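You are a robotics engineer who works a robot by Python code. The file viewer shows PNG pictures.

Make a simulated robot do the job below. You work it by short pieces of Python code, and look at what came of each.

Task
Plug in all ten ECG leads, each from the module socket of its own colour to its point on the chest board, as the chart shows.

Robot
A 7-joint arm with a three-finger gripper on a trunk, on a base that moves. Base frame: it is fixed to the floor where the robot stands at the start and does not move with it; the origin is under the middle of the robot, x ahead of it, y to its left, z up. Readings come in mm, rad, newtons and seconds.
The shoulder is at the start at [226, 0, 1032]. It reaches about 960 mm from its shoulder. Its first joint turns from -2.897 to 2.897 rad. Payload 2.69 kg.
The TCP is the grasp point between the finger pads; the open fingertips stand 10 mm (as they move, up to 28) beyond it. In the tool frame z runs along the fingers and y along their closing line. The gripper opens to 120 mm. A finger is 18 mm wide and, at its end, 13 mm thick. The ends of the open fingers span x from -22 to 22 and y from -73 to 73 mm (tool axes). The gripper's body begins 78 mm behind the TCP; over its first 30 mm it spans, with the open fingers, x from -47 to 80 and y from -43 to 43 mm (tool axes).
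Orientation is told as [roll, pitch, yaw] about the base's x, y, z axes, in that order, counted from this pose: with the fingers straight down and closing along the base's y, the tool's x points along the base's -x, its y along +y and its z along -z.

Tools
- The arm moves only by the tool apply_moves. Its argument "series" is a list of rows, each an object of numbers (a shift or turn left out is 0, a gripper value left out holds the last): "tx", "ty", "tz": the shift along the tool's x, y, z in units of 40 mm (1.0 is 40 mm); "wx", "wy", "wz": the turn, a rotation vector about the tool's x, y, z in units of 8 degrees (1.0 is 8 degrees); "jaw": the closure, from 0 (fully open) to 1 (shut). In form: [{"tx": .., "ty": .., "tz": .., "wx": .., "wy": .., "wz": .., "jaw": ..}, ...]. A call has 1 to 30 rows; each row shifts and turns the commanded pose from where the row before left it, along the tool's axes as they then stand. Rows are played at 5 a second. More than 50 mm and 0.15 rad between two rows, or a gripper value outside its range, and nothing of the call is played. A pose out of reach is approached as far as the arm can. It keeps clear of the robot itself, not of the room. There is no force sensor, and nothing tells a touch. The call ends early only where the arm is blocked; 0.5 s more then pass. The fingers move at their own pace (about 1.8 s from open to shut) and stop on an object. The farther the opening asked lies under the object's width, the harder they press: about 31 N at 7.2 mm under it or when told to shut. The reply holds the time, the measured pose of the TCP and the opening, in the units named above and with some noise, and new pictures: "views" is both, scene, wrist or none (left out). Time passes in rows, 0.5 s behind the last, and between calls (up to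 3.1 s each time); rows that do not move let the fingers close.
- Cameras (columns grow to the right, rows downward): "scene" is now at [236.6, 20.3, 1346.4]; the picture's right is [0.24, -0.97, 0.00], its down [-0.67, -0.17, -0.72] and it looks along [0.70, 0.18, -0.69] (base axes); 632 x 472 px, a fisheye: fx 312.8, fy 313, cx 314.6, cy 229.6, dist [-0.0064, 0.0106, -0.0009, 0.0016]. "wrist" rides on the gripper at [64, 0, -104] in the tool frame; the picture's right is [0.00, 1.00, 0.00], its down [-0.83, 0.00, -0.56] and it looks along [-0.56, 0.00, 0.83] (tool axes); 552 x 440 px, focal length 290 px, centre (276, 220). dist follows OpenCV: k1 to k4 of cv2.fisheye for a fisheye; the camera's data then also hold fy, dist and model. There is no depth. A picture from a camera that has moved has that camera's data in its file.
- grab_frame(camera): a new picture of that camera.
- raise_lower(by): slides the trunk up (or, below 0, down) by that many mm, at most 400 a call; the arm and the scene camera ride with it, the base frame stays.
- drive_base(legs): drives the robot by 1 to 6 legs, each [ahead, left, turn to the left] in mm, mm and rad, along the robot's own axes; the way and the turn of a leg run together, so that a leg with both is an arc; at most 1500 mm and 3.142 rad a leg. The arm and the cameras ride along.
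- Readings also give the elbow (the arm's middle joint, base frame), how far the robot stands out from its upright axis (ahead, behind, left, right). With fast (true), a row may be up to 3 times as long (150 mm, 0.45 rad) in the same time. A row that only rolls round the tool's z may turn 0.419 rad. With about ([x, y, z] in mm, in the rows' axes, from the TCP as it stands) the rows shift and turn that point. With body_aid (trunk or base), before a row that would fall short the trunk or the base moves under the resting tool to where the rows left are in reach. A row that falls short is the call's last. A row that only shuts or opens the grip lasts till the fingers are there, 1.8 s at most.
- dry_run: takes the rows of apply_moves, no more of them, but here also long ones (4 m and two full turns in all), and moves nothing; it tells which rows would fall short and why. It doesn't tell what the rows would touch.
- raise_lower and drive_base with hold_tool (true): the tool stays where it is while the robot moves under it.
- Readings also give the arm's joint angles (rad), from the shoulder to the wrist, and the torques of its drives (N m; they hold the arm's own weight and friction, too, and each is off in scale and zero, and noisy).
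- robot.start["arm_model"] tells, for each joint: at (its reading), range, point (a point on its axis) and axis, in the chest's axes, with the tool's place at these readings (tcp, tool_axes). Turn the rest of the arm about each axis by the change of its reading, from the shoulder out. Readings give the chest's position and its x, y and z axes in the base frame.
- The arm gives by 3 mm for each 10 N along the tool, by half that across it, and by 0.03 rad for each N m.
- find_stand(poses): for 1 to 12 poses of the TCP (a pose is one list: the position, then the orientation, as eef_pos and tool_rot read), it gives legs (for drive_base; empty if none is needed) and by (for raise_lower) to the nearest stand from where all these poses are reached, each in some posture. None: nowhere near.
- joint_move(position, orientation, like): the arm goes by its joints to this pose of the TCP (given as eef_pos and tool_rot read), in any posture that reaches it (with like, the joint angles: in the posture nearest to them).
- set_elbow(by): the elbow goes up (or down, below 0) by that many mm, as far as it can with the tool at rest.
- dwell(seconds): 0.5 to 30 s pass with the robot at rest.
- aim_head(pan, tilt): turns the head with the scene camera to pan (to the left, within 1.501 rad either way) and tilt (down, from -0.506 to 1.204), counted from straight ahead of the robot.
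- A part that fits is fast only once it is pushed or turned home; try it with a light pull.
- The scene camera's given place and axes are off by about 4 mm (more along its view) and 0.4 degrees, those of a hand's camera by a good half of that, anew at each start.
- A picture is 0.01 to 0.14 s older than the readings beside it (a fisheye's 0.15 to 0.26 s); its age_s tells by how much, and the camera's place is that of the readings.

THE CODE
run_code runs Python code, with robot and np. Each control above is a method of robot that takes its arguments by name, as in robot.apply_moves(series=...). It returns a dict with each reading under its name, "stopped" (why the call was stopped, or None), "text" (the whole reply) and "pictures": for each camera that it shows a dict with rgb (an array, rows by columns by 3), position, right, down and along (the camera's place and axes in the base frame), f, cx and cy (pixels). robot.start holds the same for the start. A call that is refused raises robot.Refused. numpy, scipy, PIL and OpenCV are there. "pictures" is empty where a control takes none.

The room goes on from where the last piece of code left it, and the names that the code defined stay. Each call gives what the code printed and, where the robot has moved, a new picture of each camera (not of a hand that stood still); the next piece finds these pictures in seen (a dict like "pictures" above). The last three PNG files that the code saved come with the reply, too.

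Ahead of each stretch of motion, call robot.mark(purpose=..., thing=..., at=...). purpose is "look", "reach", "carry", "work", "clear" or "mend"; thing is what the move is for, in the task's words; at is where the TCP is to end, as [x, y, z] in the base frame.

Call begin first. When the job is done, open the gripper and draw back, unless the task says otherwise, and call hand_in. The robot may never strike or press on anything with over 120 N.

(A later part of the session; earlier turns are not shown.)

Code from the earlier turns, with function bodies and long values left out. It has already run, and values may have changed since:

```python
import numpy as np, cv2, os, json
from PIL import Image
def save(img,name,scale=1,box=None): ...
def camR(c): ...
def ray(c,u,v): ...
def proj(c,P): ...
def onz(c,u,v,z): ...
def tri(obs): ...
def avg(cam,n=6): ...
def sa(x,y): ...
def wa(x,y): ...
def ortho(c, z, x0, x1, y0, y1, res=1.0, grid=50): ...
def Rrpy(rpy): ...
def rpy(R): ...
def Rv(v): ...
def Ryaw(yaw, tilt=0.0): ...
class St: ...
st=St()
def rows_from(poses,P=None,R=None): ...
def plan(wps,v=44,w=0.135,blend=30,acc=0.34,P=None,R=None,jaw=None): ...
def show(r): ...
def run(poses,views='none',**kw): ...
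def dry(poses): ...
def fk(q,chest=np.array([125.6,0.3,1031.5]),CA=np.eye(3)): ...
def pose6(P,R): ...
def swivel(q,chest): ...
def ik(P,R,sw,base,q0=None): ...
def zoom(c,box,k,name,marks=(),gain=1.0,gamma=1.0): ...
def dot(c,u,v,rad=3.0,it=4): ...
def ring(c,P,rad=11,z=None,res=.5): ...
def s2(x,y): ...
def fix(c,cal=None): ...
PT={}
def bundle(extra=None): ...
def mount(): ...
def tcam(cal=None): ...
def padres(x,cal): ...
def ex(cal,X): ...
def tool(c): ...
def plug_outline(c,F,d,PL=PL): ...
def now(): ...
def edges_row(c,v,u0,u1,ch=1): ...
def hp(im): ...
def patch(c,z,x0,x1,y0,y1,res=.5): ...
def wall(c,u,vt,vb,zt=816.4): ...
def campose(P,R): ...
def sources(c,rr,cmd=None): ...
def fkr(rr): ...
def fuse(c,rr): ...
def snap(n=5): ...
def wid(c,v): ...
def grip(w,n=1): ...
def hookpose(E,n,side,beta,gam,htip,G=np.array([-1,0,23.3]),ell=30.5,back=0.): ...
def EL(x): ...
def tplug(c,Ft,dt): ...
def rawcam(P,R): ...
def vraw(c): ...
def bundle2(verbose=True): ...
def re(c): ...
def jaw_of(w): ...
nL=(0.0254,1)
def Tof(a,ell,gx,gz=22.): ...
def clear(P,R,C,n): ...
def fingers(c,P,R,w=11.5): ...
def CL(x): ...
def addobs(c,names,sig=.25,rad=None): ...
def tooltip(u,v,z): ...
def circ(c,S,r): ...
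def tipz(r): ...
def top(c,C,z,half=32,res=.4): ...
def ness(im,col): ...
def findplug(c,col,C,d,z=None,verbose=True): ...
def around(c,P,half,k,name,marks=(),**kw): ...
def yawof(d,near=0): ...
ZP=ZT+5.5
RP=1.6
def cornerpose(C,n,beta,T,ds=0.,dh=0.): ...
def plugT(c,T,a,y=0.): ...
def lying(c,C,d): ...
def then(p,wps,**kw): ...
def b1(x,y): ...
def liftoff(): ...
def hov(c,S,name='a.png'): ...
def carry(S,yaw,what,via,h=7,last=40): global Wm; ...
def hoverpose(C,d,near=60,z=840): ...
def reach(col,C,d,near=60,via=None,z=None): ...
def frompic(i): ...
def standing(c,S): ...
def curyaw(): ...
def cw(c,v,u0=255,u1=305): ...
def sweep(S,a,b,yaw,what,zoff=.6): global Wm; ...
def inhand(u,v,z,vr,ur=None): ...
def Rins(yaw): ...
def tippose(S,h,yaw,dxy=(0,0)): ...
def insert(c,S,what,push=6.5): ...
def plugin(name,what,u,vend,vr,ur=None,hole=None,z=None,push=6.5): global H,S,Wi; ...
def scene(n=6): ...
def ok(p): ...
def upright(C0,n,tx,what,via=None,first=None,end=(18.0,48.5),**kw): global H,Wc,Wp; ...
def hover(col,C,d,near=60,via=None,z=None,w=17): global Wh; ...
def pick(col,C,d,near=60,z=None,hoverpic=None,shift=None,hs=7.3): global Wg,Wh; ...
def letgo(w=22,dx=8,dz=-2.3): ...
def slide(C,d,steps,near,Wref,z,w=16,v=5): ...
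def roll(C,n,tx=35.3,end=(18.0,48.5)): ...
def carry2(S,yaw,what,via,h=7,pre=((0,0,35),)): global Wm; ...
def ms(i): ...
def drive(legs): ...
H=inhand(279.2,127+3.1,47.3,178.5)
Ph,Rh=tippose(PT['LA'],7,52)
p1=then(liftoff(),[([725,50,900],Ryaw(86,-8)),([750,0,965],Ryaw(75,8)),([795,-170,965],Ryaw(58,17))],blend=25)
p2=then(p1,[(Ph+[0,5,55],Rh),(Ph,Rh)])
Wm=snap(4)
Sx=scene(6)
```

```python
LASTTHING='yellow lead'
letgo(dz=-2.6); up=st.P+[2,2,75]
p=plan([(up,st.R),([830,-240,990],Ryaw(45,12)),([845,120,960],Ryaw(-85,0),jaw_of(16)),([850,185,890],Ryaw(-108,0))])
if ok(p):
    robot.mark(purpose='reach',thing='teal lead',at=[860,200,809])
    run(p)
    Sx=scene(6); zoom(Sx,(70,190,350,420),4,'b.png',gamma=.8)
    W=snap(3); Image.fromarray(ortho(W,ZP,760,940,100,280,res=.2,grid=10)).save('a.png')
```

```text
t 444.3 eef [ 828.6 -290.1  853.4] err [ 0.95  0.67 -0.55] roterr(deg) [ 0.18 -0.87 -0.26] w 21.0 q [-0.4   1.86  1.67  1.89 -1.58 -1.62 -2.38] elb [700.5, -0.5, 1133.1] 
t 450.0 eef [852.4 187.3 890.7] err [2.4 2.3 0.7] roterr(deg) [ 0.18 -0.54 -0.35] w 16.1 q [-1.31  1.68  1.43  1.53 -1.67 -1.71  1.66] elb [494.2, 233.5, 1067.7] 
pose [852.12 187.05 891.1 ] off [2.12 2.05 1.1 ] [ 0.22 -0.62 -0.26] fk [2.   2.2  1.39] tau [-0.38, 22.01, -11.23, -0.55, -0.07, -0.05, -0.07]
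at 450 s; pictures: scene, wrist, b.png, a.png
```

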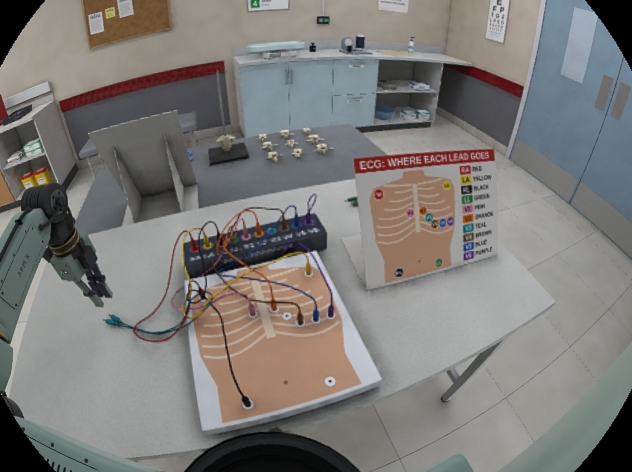

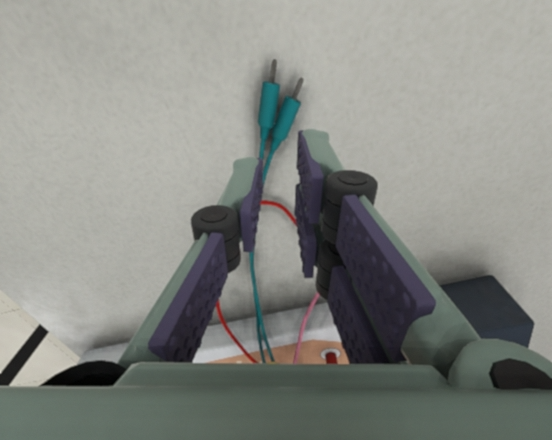

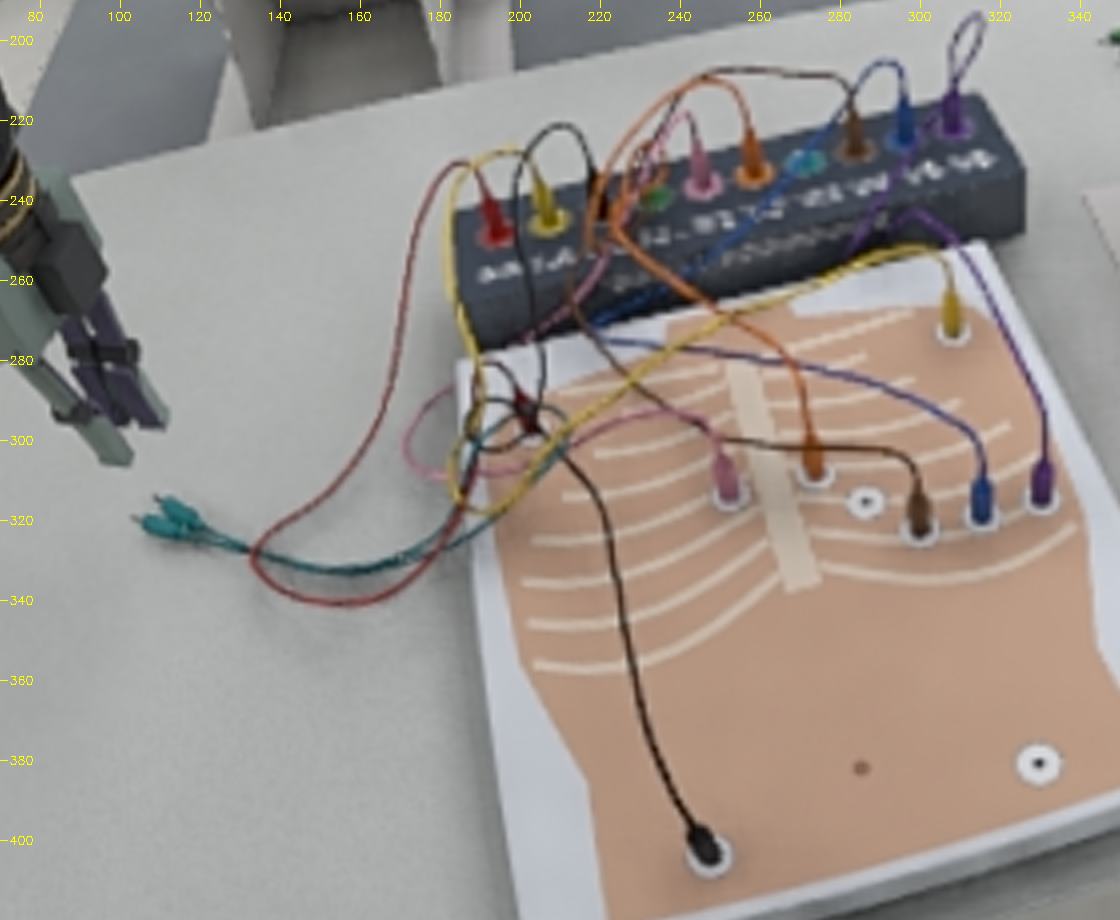

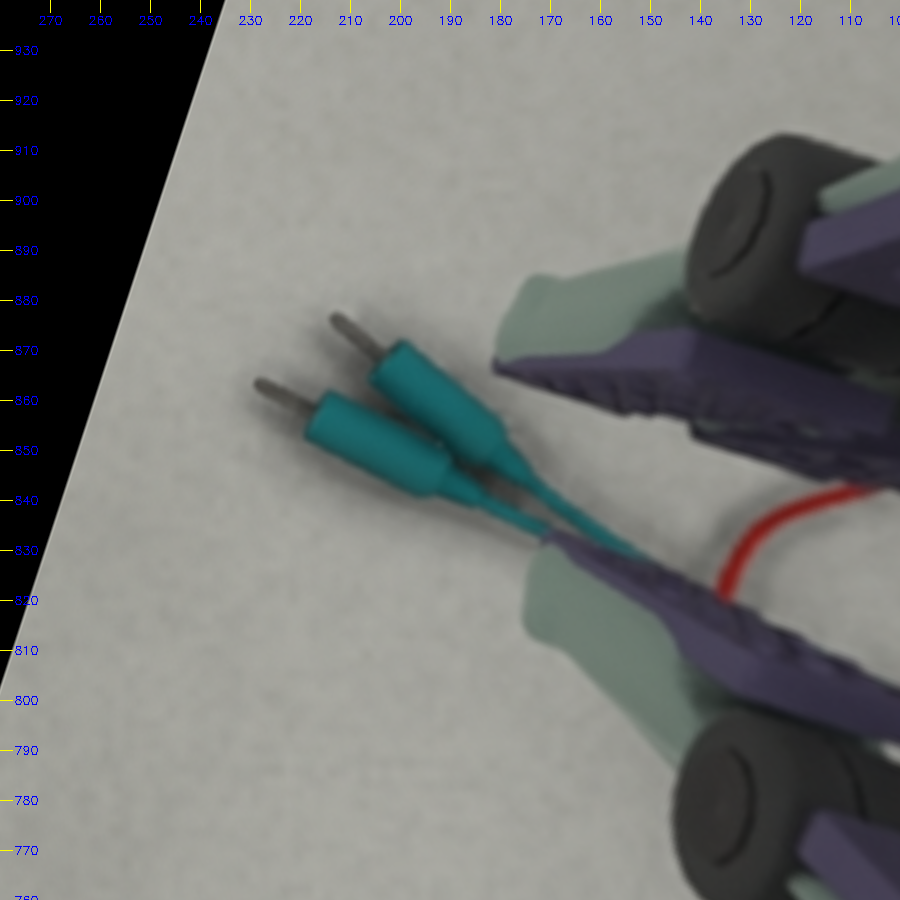

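```python
CQ=np.array([860,192,ZP]); dQ=np.array([.66,.75,0]); dQ/=np.linalg.norm(dQ)
Rg=Ryaw(yawof(dQ,-130)); off=W['P']-st.P
Ph=np.r_[(CQ+20*dQ+5*Rg[:,1])[:2],826]-off
run(plan([(Ph+[0,0,15],Rg),(Ph,Rg)],v=25,blend=10)); Wh=snap(3)
Image.fromarray(ortho(Wh,ZP,820,900,160,240,res=.1,grid=5)).save('a.png')
```

```text
t 451.6 eef [876.8 204.5 825.6] err [1.95 2.84 0.7 ] roterr(deg) [ 0.1  -0.32 -0.6 ] w 16.1 q [-1.26  1.58  1.5   1.42 -1.56 -1.64  2.13] elb [516.0, 230.4, 1035.9] 
pose [876.56 203.62 825.82] off [1.71 1.96 0.93] [ 0.14 -0.35 -0.57] fk [2.06 2.08 0.89] tau [-0.71, 22.99, -10.94, 0.46, 0.06, 0.15, -0.15]
at 452 s; pictures: scene, wrist, a.png
```

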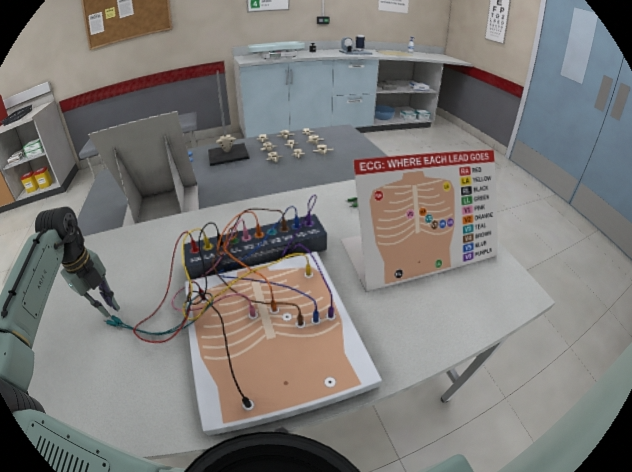

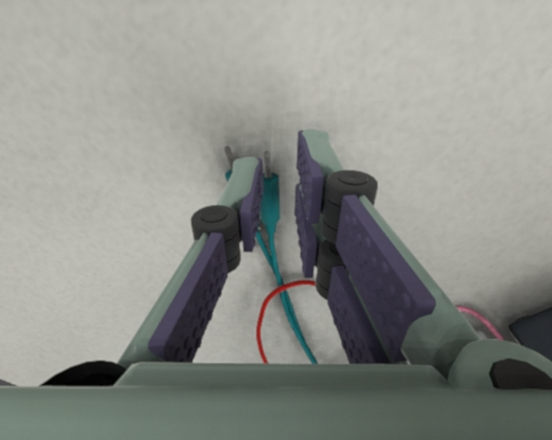

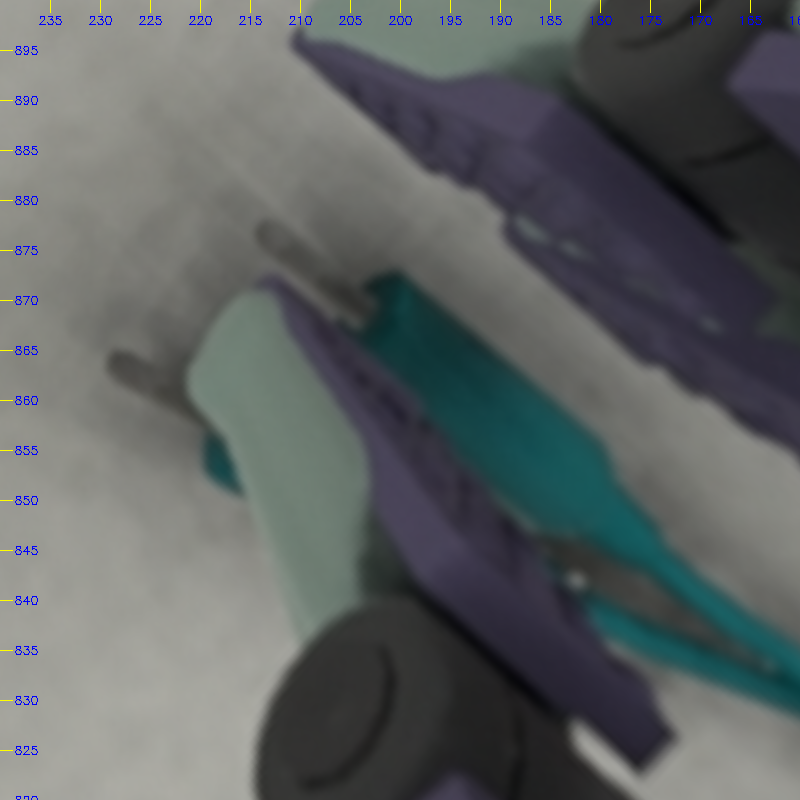

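```python
CQ=CQ+[.7,.5,0]; off=Wh['P']-st.P
pos=lambda s,t,dz=0: np.r_[(CQ+s*dQ+t*Rg[:,1])[:2],ZP+21.4+dz]-off
p=plan([(pos(32.5,4.8,10),None),(pos(32.5,4.8,0),None)],v=12,blend=0)
p+= [(pos(31,2.5),Rg,.73),(pos(30,0),Rg,.665),(pos(30,0),Rg,.665),(pos(30,0),Rg,.665),(pos(30,0),Rg,jaw_of(15.5))]
run(p); W=snap(3)
Image.fromarray(ortho(W,ZP,810,900,160,250,res=.11,grid=5)).save('a.png')
Sx=scene(8); Image.fromarray(ortho(Sx,ZP,810,900,160,250,res=.15,grid=10)).save('b.png')
```

```text
t 454.1 eef [880.9 213.8 809. ] err [2.09 0.74 1.63] roterr(deg) [ 0.02 -0.4  -0.49] w 15.4 q [-1.25  1.55  1.51  1.38 -1.54 -1.62  2.17] elb [518.0, 225.2, 1026.6] 
pose [880.93 213.8  808.89] off [2.12 0.73 1.52] [ 0.05 -0.37 -0.54] fk [2.79 0.77 1.46] tau [-0.44, 23.0, -10.71, 0.29, 0.05, 0.07, -0.12]
at 455 s; pictures: scene, wrist, a.png, b.png
```

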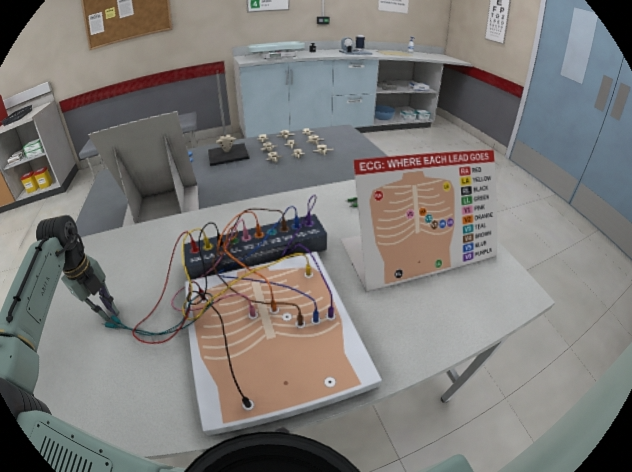

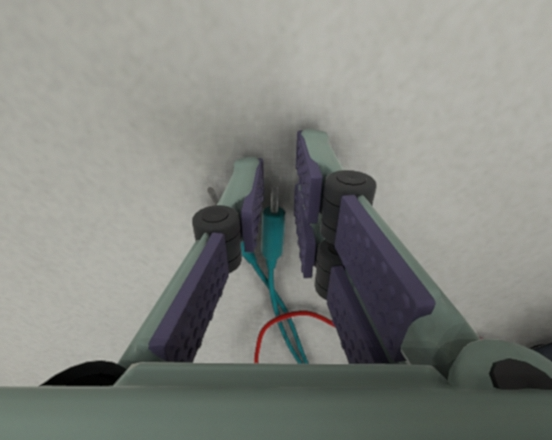

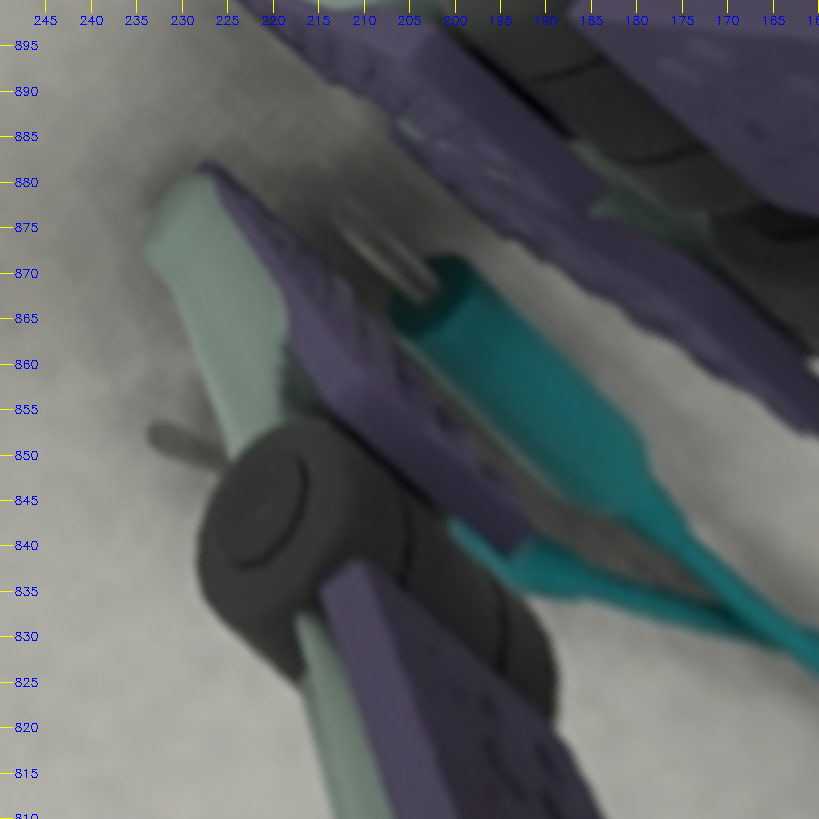

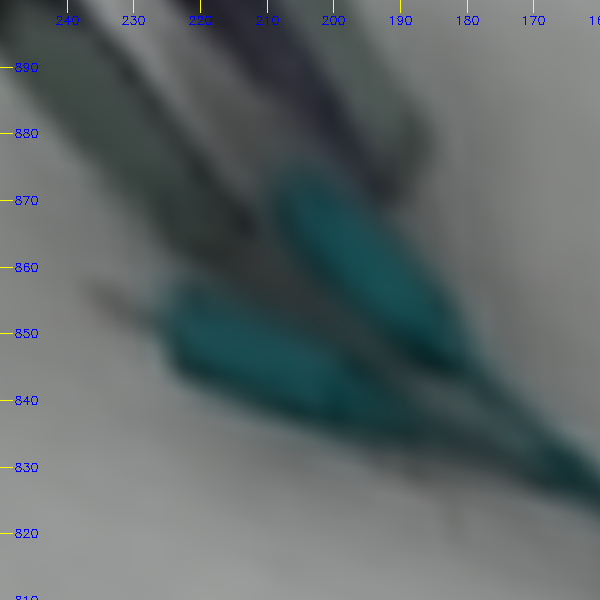

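```python
CQ=np.array([857.7,193.7,ZP]); dQ=np.array([.72,.69,0]); dQ/=np.linalg.norm(dQ)
Rg=Ryaw(yawof(dQ,-130)); off=W['P']-st.P
p=plan([(pos(26,.5),Rg),(pos(12,1.3),Rg),(pos(10,9.5),Rg),(pos(7,7.8),Rg),(pos(-9,7.8),Rg)],v=6,blend=0,acc=.6)
run(p); W=snap(3)
zoom(W,(215,75,345,235),5,'a.png',marks=lying(W,W['P']+W['R']@[9.3,0,21.4],W['R'][:,0]),gamma=.7)
```

```text
t 457.5 eef [856.8 182.  808.4] err [2.32 0.89 1.62] roterr(deg) [ 0.07 -0.41 -0.2 ] w 15.4 q [-1.31  1.56  1.52  1.56 -1.55 -1.61  2.13] elb [500.4, 239.5, 1023.8] 
pose [857.39 182.42 808.26] off [2.91 1.31 1.48] [ 0.1 -0.5 -0.2] fk [3.05 2.18 1.93] tau [-0.47, 20.86, -11.13, 0.14, 0.0, 0.0, -0.13]
at 458 s; pictures: scene, wrist, a.png
```

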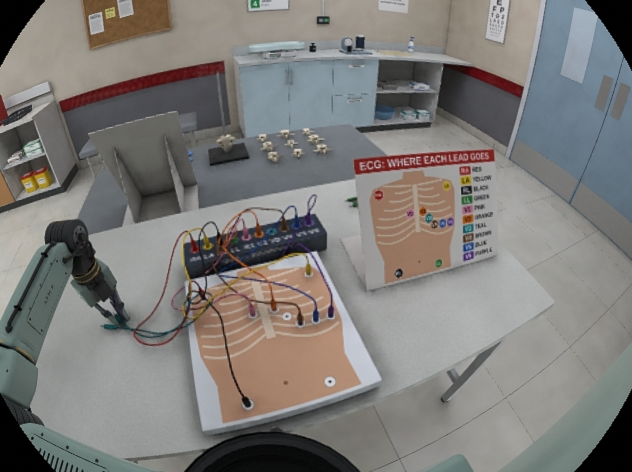

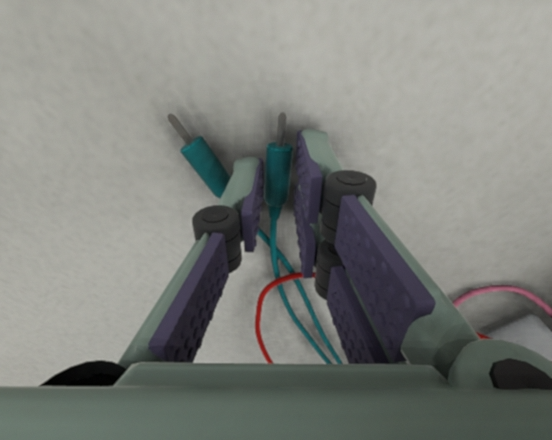

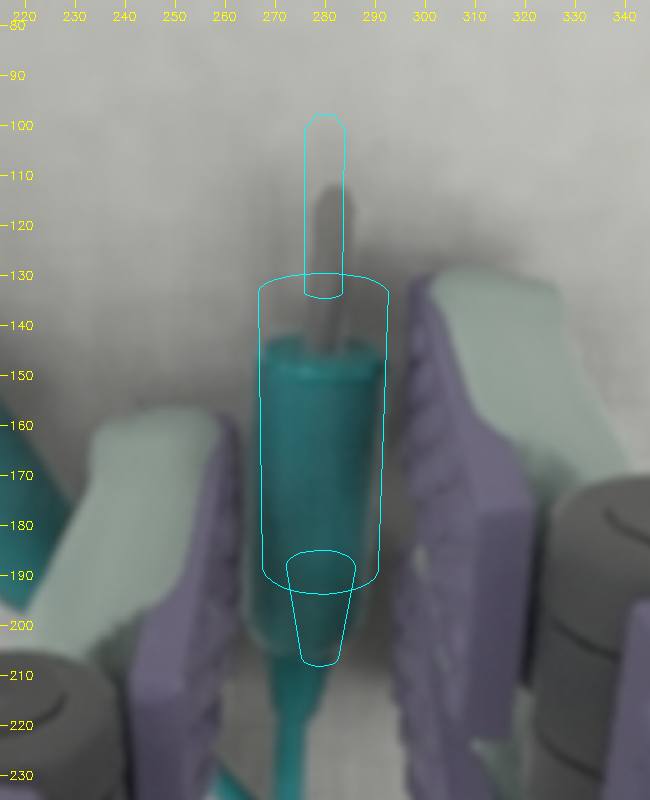

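```python
Pn=st.P+st.R@[-6,-.3,0]
r=run(plan([(Pn,None)],v=4,acc=.6)+[(Pn,st.R,st.jaw),(Pn,st.R,jaw_of(8.3))]); Wg=snap(3)
zoom(Wg,(215,75,345,235),5,'a.png',marks=lying(Wg,Wg['P']+Wg['R']@[9.3,0,21.4],Wg['R'][:,0]),gamma=.7)
```

```text
t 459.2 eef [853.7 178.3 807.9] err [3.76 1.12 1.12] roterr(deg) [ 0.07 -0.41 -0.2 ] w 11.8 q [-1.32  1.55  1.52  1.58 -1.55 -1.62  2.12] elb [498.0, 239.2, 1027.7] 
pose [853.09 178.99 807.75] off [3.15 1.82 0.97] [ 0.05 -0.38 -0.13] fk [2.85 2.56 0.5 ] tau [-0.55, 21.23, -10.98, 0.36, 0.05, 0.11, -0.14]
at 459 s; pictures: scene, wrist, a.png
```

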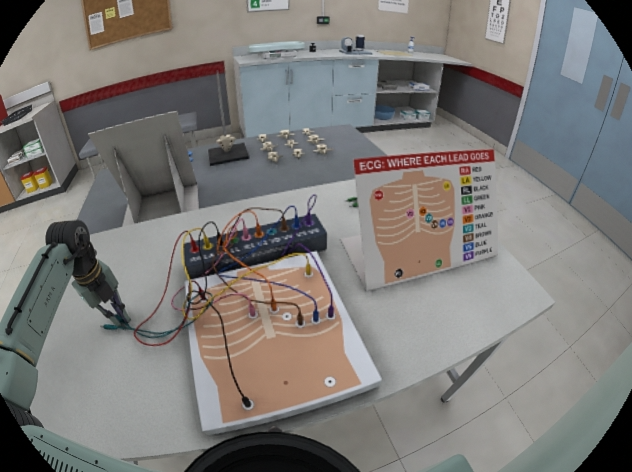

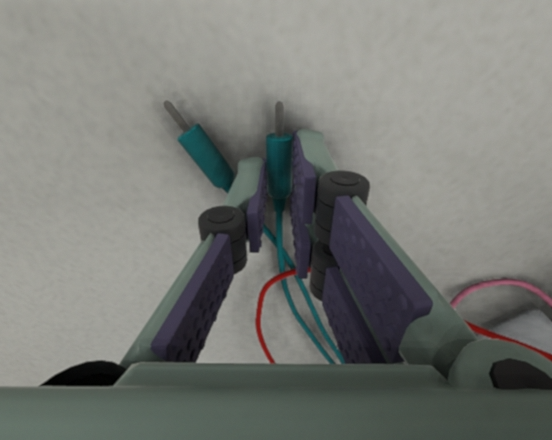

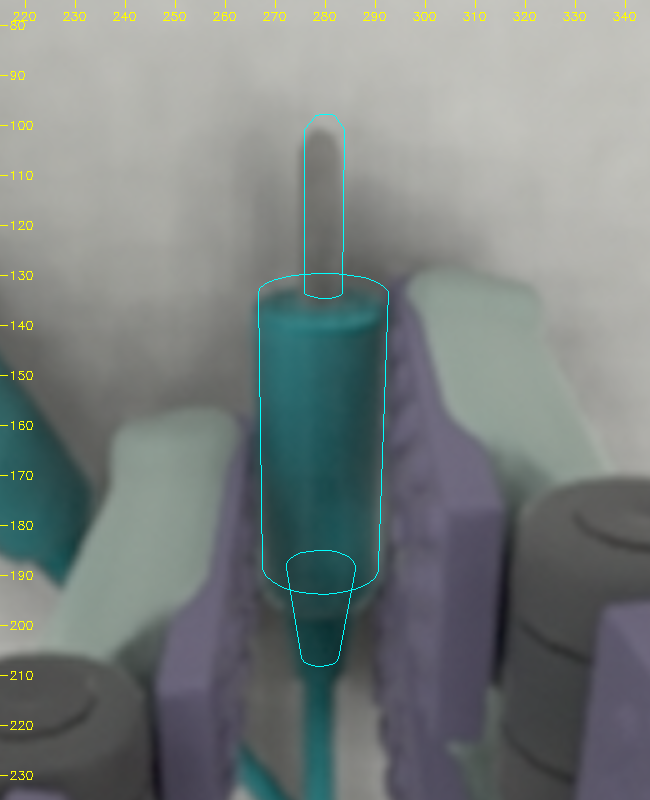

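```python
Tm=upright(CL(700),nL,(33.8,22.0),'teal lead',first=[(st.P+[2,2,28],None),([790,205,845],Ryaw(-75,0)),([715,160,845],Ryaw(-5,0)),([700,85,845],Ryaw(60,12))])
Sx=scene(6); zoom(Sx,(70,190,350,420),4,'b.png',gamma=.8)
```

```text
t 467.0 eef [702.6  31.5 821. ] err [1.92 3.36 0.38] roterr(deg) [ 0.14 -0.68 -0.34] w 11.8 q [-1.29  1.83  1.66  2.4  -1.46 -1.7  -2.64] elb [499.8, 224.1, 1119.9] 
pose [702.4   31.38 819.85] off [ 1.72  3.25 -0.77] [ 0.2  -0.67 -0.31] fk [ 2.6   3.1  -1.36] tau [-0.87, 13.78, -8.68, -0.83, 0.35, -0.56, -0.09]
corr [ 1.37  2.6  -1.1 ]
t 469.7 eef [702.6  36.8 821.1] err [3.06 2.38 0.69] roterr(deg) [ 0.29 -0.64 -0.04] w 11.8 q [-1.68  1.46  1.49  2.15 -1.88 -1.52 -2.02] elb [367.4, 257.5, 990.6] 
pose [702.48  37.47 820.48] off [2.94 3.05 0.07] [ 0.32 -0.63 -0.12] fk [ 3.79  3.53 -0.14] tau [1.12, 14.95, -9.98, 1.16, -0.94, 0.63, -0.1]
corner in tool [17.61  1.89 47.94]
at 470 s; pictures: scene, wrist, a.png, b.png
```

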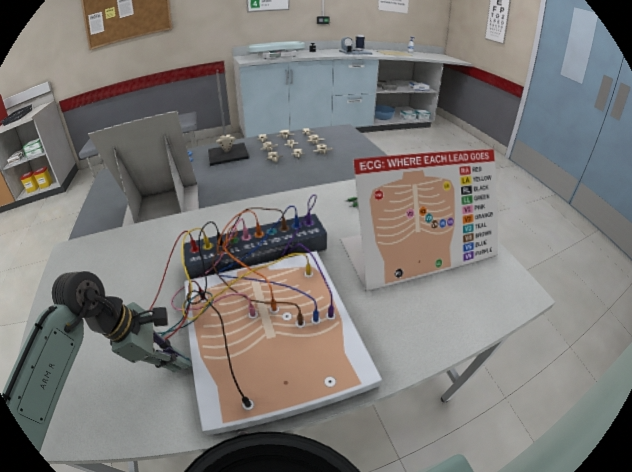

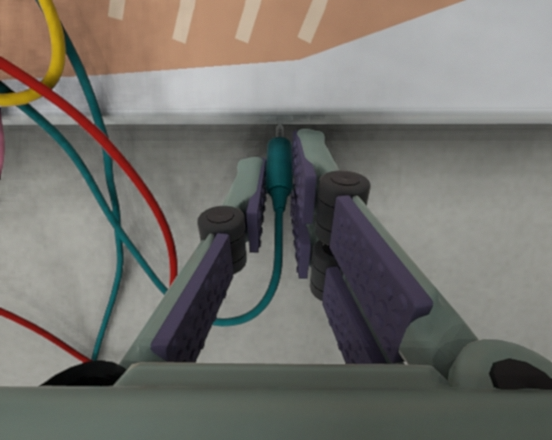

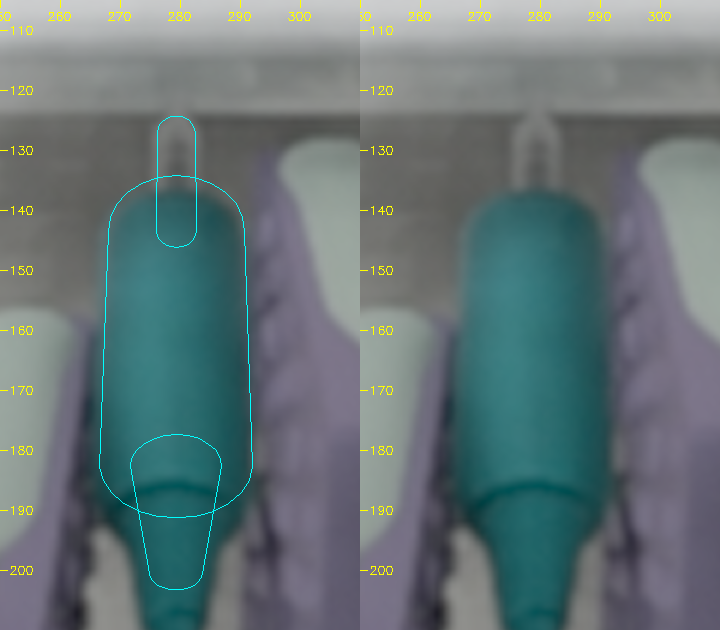

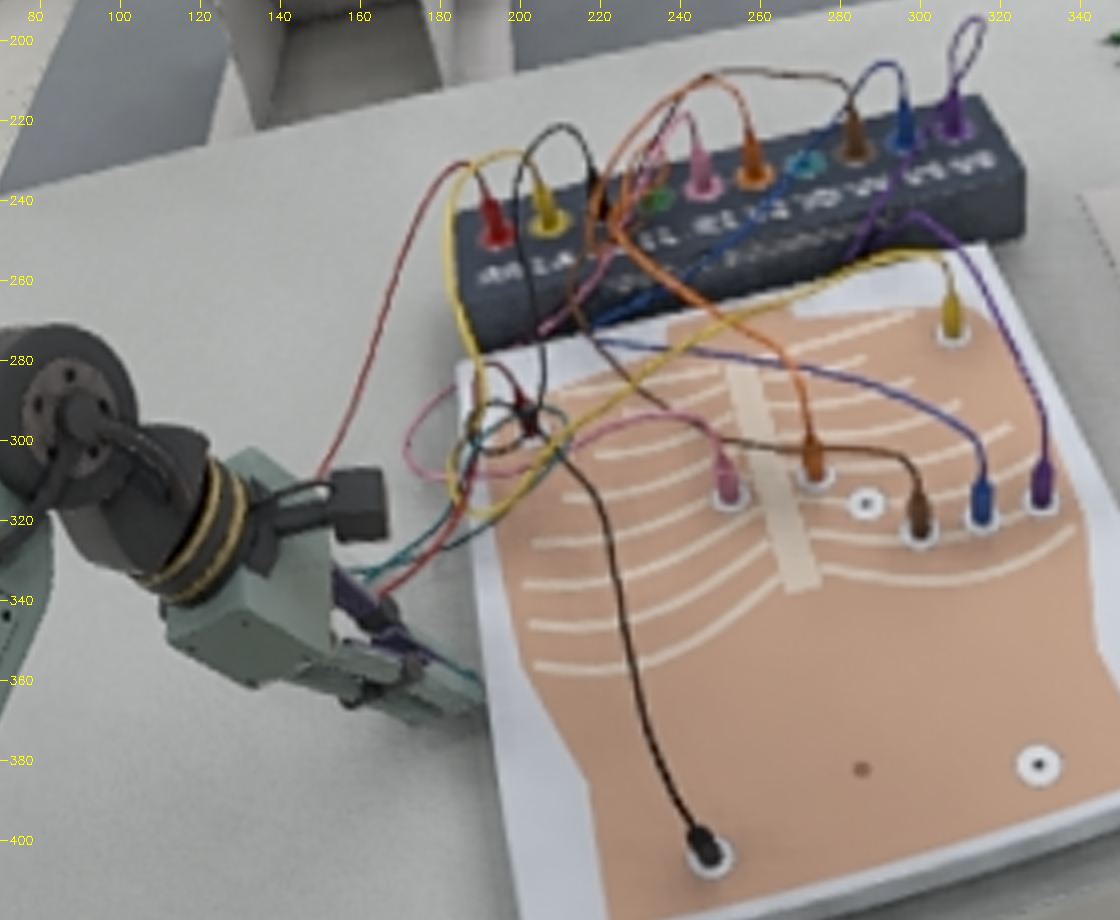

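```python
P_,R_=cornerpose(CL(700),nL,-28,(13.8,49.0),-1.3,-0.7); P_=P_-np.array([1.4,2.6,-.5])
print(clear(P_+[1.4,2.6,-.5],R_,CL(700),nL))
run(plan([(P_,R_)],v=5,w=.08,acc=.6)); Wc=snap(3)
Tm=(CL(700)+np.r_[nL,0]/np.linalg.norm(nL)*RP+[0,0,RP]-Wc['P'])@Wc['R']; print(Tm)
zoom(Wc,(250,105,310,210),8,'a.png',gamma=0.6)
```

```text
[(3.2, 23.7), (42.0, 3.1)]
t 470.6 eef [702.9  36.3 820.6] err [3.4  2.21 1.01] roterr(deg) [ 0.14 -0.61 -0.16] w 11.8 q [-1.69  1.43  1.49  2.11 -1.94 -1.51 -1.97] elb [362.1, 256.4, 980.9] 
pose [702.57  36.7  820.04] off [3.07 2.61 0.45] [ 0.04 -0.54 -0.23] fk [ 3.94  2.59 -0.  ] tau [0.3, 14.74, -9.53, 1.14, -1.29, 0.42, -0.07]
[12.64  1.88 48.62]
at 471 s; pictures: scene, wrist, a.png
```

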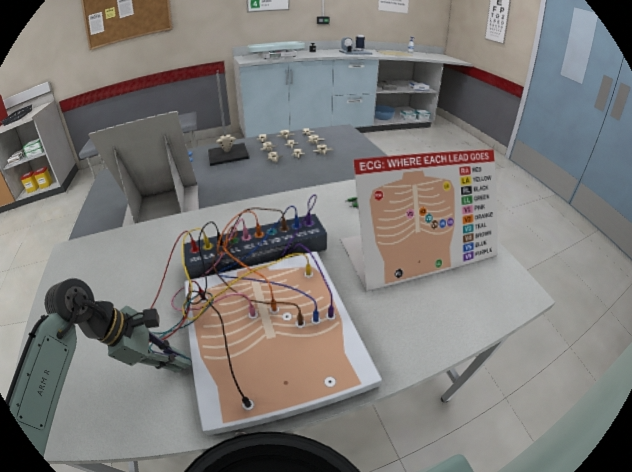

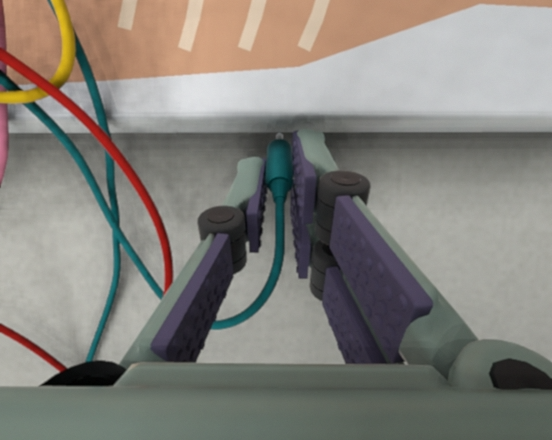

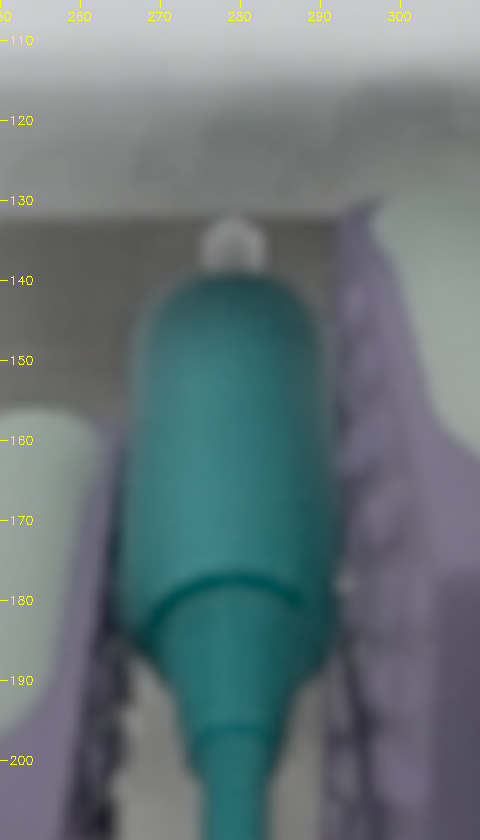

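```python
H=inhand(279.1,132+3.1,48.0,177.3); print(H)
Wm=carry2(PT['V3'],50,'teal lead',[([700,45,895],Ryaw(86,-12)),([700,-10,955],Ryaw(72,4)),([715,-140,960],Ryaw(55,13))],pre=((7,-8,62),(8,-7,14)))
Sx=scene(6); zoom(Sx,(70,190,350,420),4,'b.png',gamma=.8)
```

```text
{'T': array([13.14, -0.07, 48.  ]), 'a': np.float64(14.200000000000001), 'fy': 0.0}
t 473.9 eef [ 734.9 -201.   874.9] err [0.37 4.94 0.02] roterr(deg) [ 0.16 -0.71 -0.1 ] w 11.8 q [-0.76  1.85  1.48  2.29 -1.67 -1.64 -2.4 ] elb [646.8, 109.2, 1133.0] 
pose [ 734.45 -201.86  875.65] off [-0.08  4.08  0.77] [ 0.14 -0.57 -0.02] fk [0.02 3.54 1.22] tau [-0.3, 13.6, -8.89, -2.1, 0.12, -0.21, -0.07]
socket px [274.76 119.41]
at 475 s; pictures: scene, wrist, a.png, b.png
```

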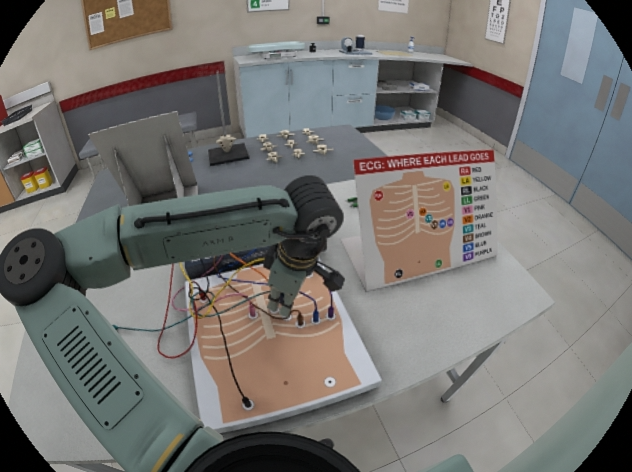

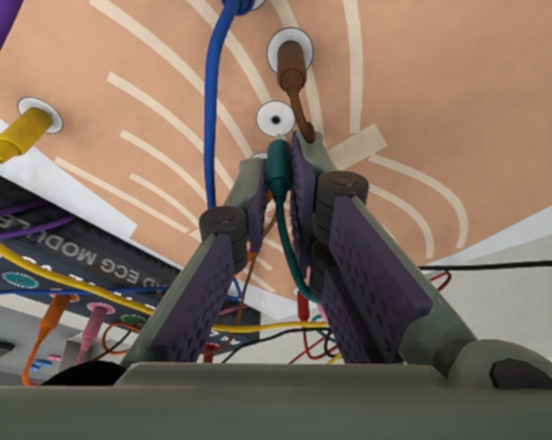

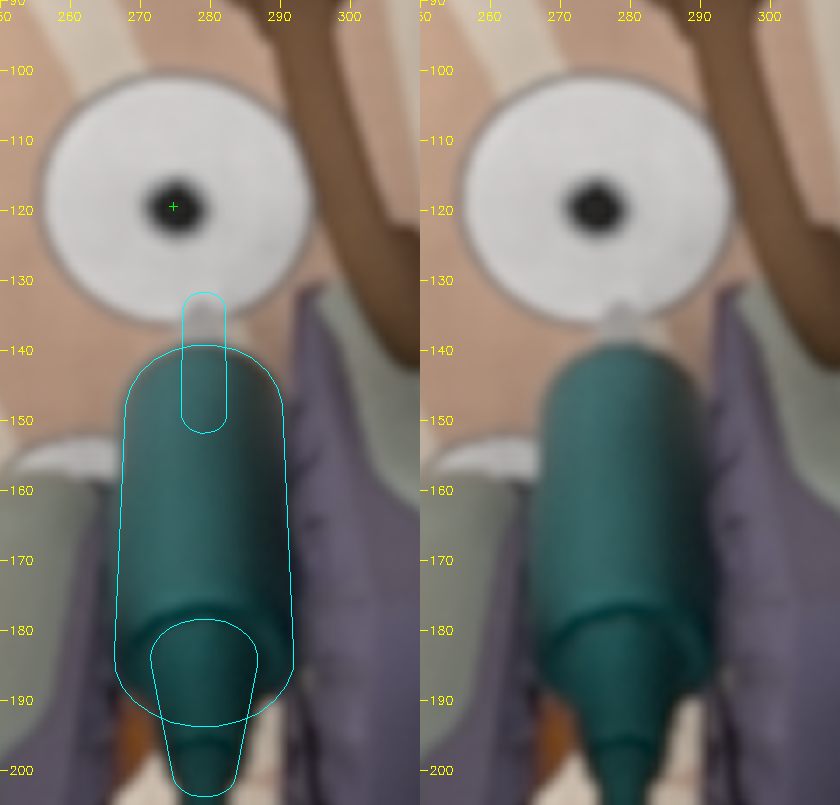

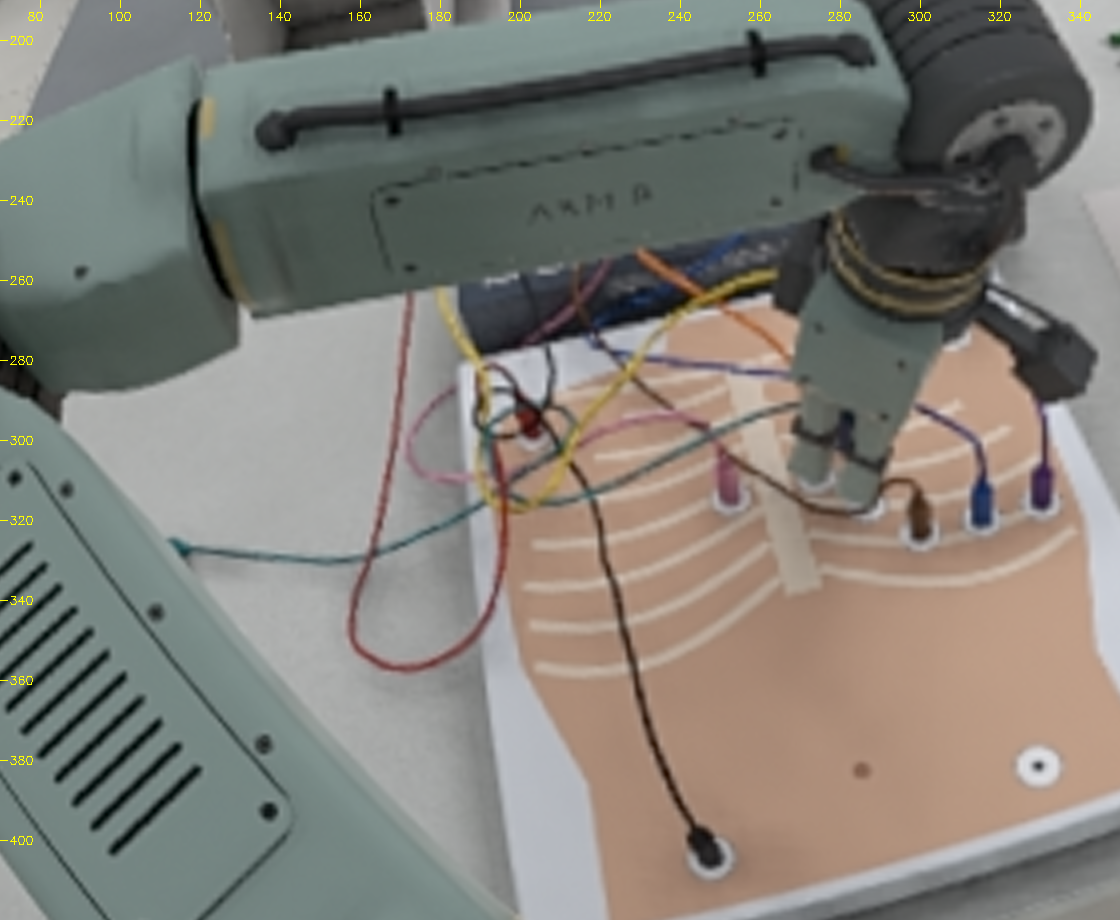

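```python
Wi=plugin('V3','teal lead',278.8,132.5,177.3,ur=278.8,z=47.7)
Sx=scene(6); zoom(Sx,(70,190,350,420),4,'b.png',gamma=.8)
```

```text
{'T': array([12.97, -0.23, 47.7 ]), 'a': np.float64(13.700000000000001), 'fy': np.float64(-0.0002262783972626652)}
hole [275.18 119.8 ]
S [ 733.94 -206.41  816.52] [-0.03  0.31  0.  ]
tip err [0.62 3.86 9.7 ]
t 476.1 eef [ 734.4 -206.   861.8] err [0.2  3.48 2.13] roterr(deg) [ 0.33 -0.66 -0.11] w 11.8 q [-0.74  1.83  1.51  2.29 -1.64 -1.63 -2.41] elb [650.3, 108.0, 1124.8] 
  first push: tip [ 0.72 -0.12 -3.77]
t 477.1 eef [ 734.2 -205.3  851.4] err [0.   4.18 5.13] roterr(deg) [ 0.35 -0.38 -0.05] w 11.8 q [-0.74  1.82  1.53  2.29 -1.61 -1.62 -2.42] elb [655.5, 108.3, 1119.3] 
  pressed: tip [  2.1    0.4  -14.16] force ~ 15.7
t 477.9 eef [ 734.3 -205.4  851.4] err [ 0.1   4.08 -1.92] roterr(deg) [ 0.38 -0.34 -0.04] w 11.8 q [-0.74  1.82  1.53  2.29 -1.62 -1.63 -2.42] elb [650.9, 105.8, 1121.9] 
  pulled: tip [  0.57   0.41 -14.97]
pose [ 734.58 -205.58  851.5 ] off [ 0.38  3.89 -1.81] [ 0.45 -0.33 -0.05] fk [ 0.78  3.61 -1.89] tau [1.46, 14.71, -12.07, -2.04, 0.5, 0.99, -0.11]
at 478 s; pictures: scene, wrist, a.png, b.png
```

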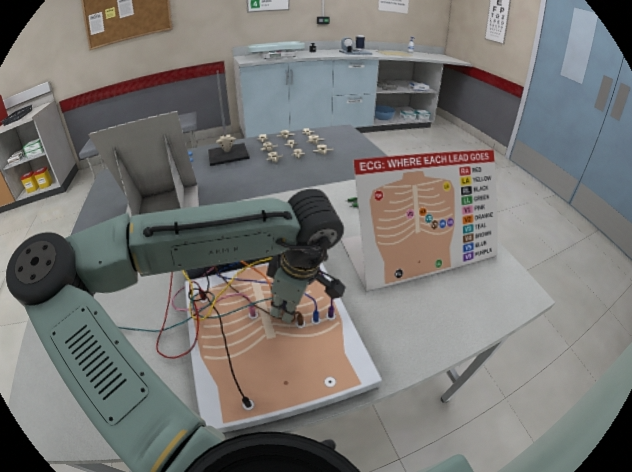

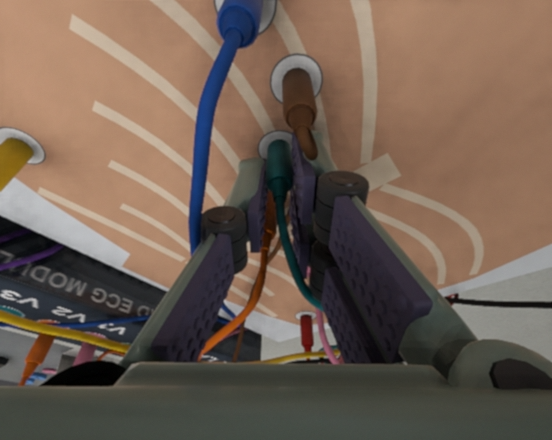

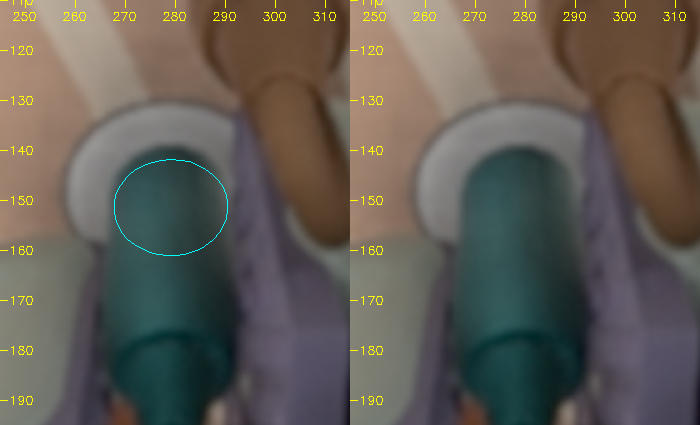

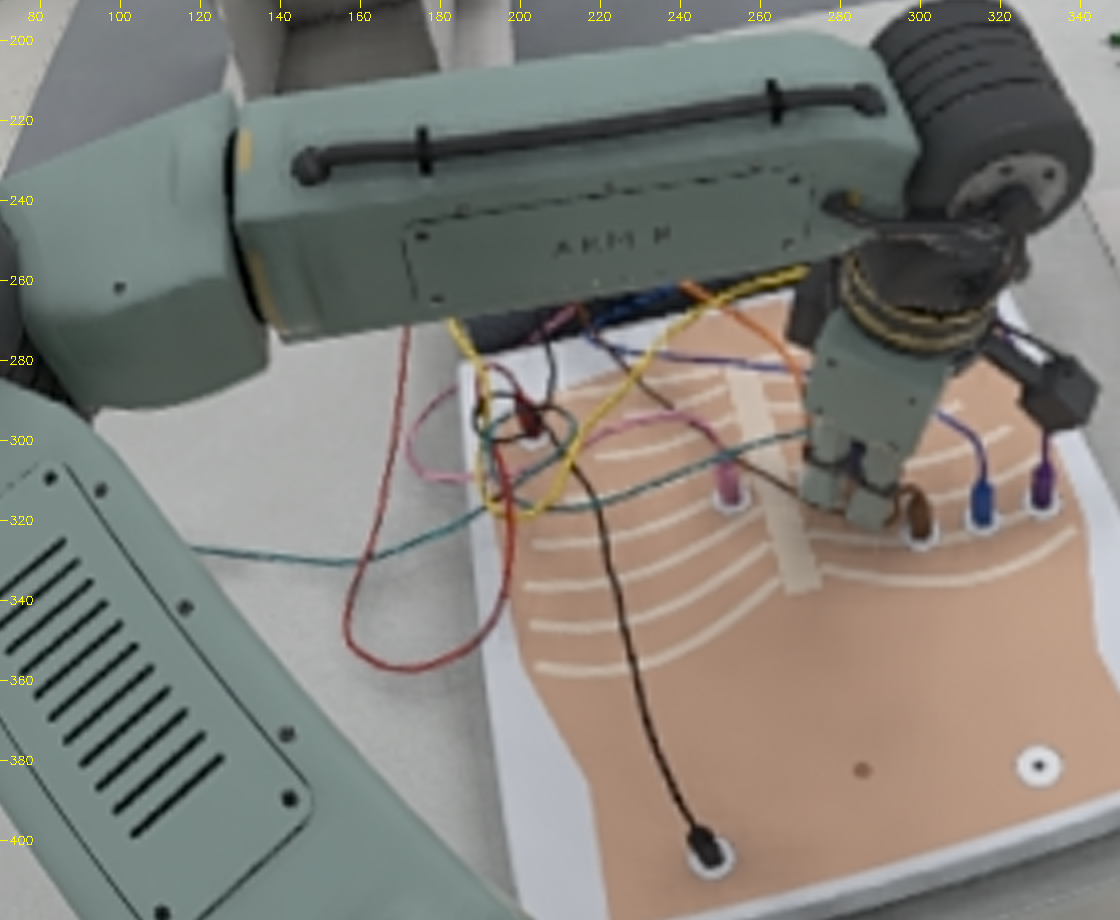

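```python
LASTTHING='teal lead'
C,d=findplug(Wg,'teal',np.array([842,207,0.]),np.array([.3,.95,0]))
letgo(w=19,dz=-2.6); up=st.P+[0,0,72]
Wh=hover('teal',C+[-3,-3,0],d,near=-105,via=[(up,st.R),([745,-160,975],Ryaw(42,10)),([825,150,945],Ryaw(-85,0))],z=ZP+5)
Sx=scene(6); zoom(Sx,(70,190,350,420),4,'b.png',gamma=.8)
```

```text
teal centre [839.56 210.7 ] dir 73.5 rms 0.2
t 478.7 eef [ 735.  -208.1  851.9] err [0.8  1.38 1.18] roterr(deg) [ 0.1  -0.32 -0.42] w 18.5 q [-0.74  1.83  1.53  2.28 -1.63 -1.61 -2.41] elb [655.3, 105.1, 1121.5] 
t 484.2 eef [836.5 201.1 845.6] err [2.16 0.88 0.7 ] roterr(deg) [ 0.04 -0.67 -0.28] w 16.6 q [-1.37  1.64  1.5   1.58 -1.64 -1.63  1.65] elb [476.5, 242.6, 1057.0] 
pose [836.86 201.35 846.1 ] off [2.52 1.13 1.2 ] [ 0.04 -0.66 -0.19] fk [2.81 1.24 1.69] tau [-0.44, 21.33, -11.28, -0.76, -0.02, 0.12, -0.14]
at 484 s; pictures: scene, wrist, a.png, b.png
```

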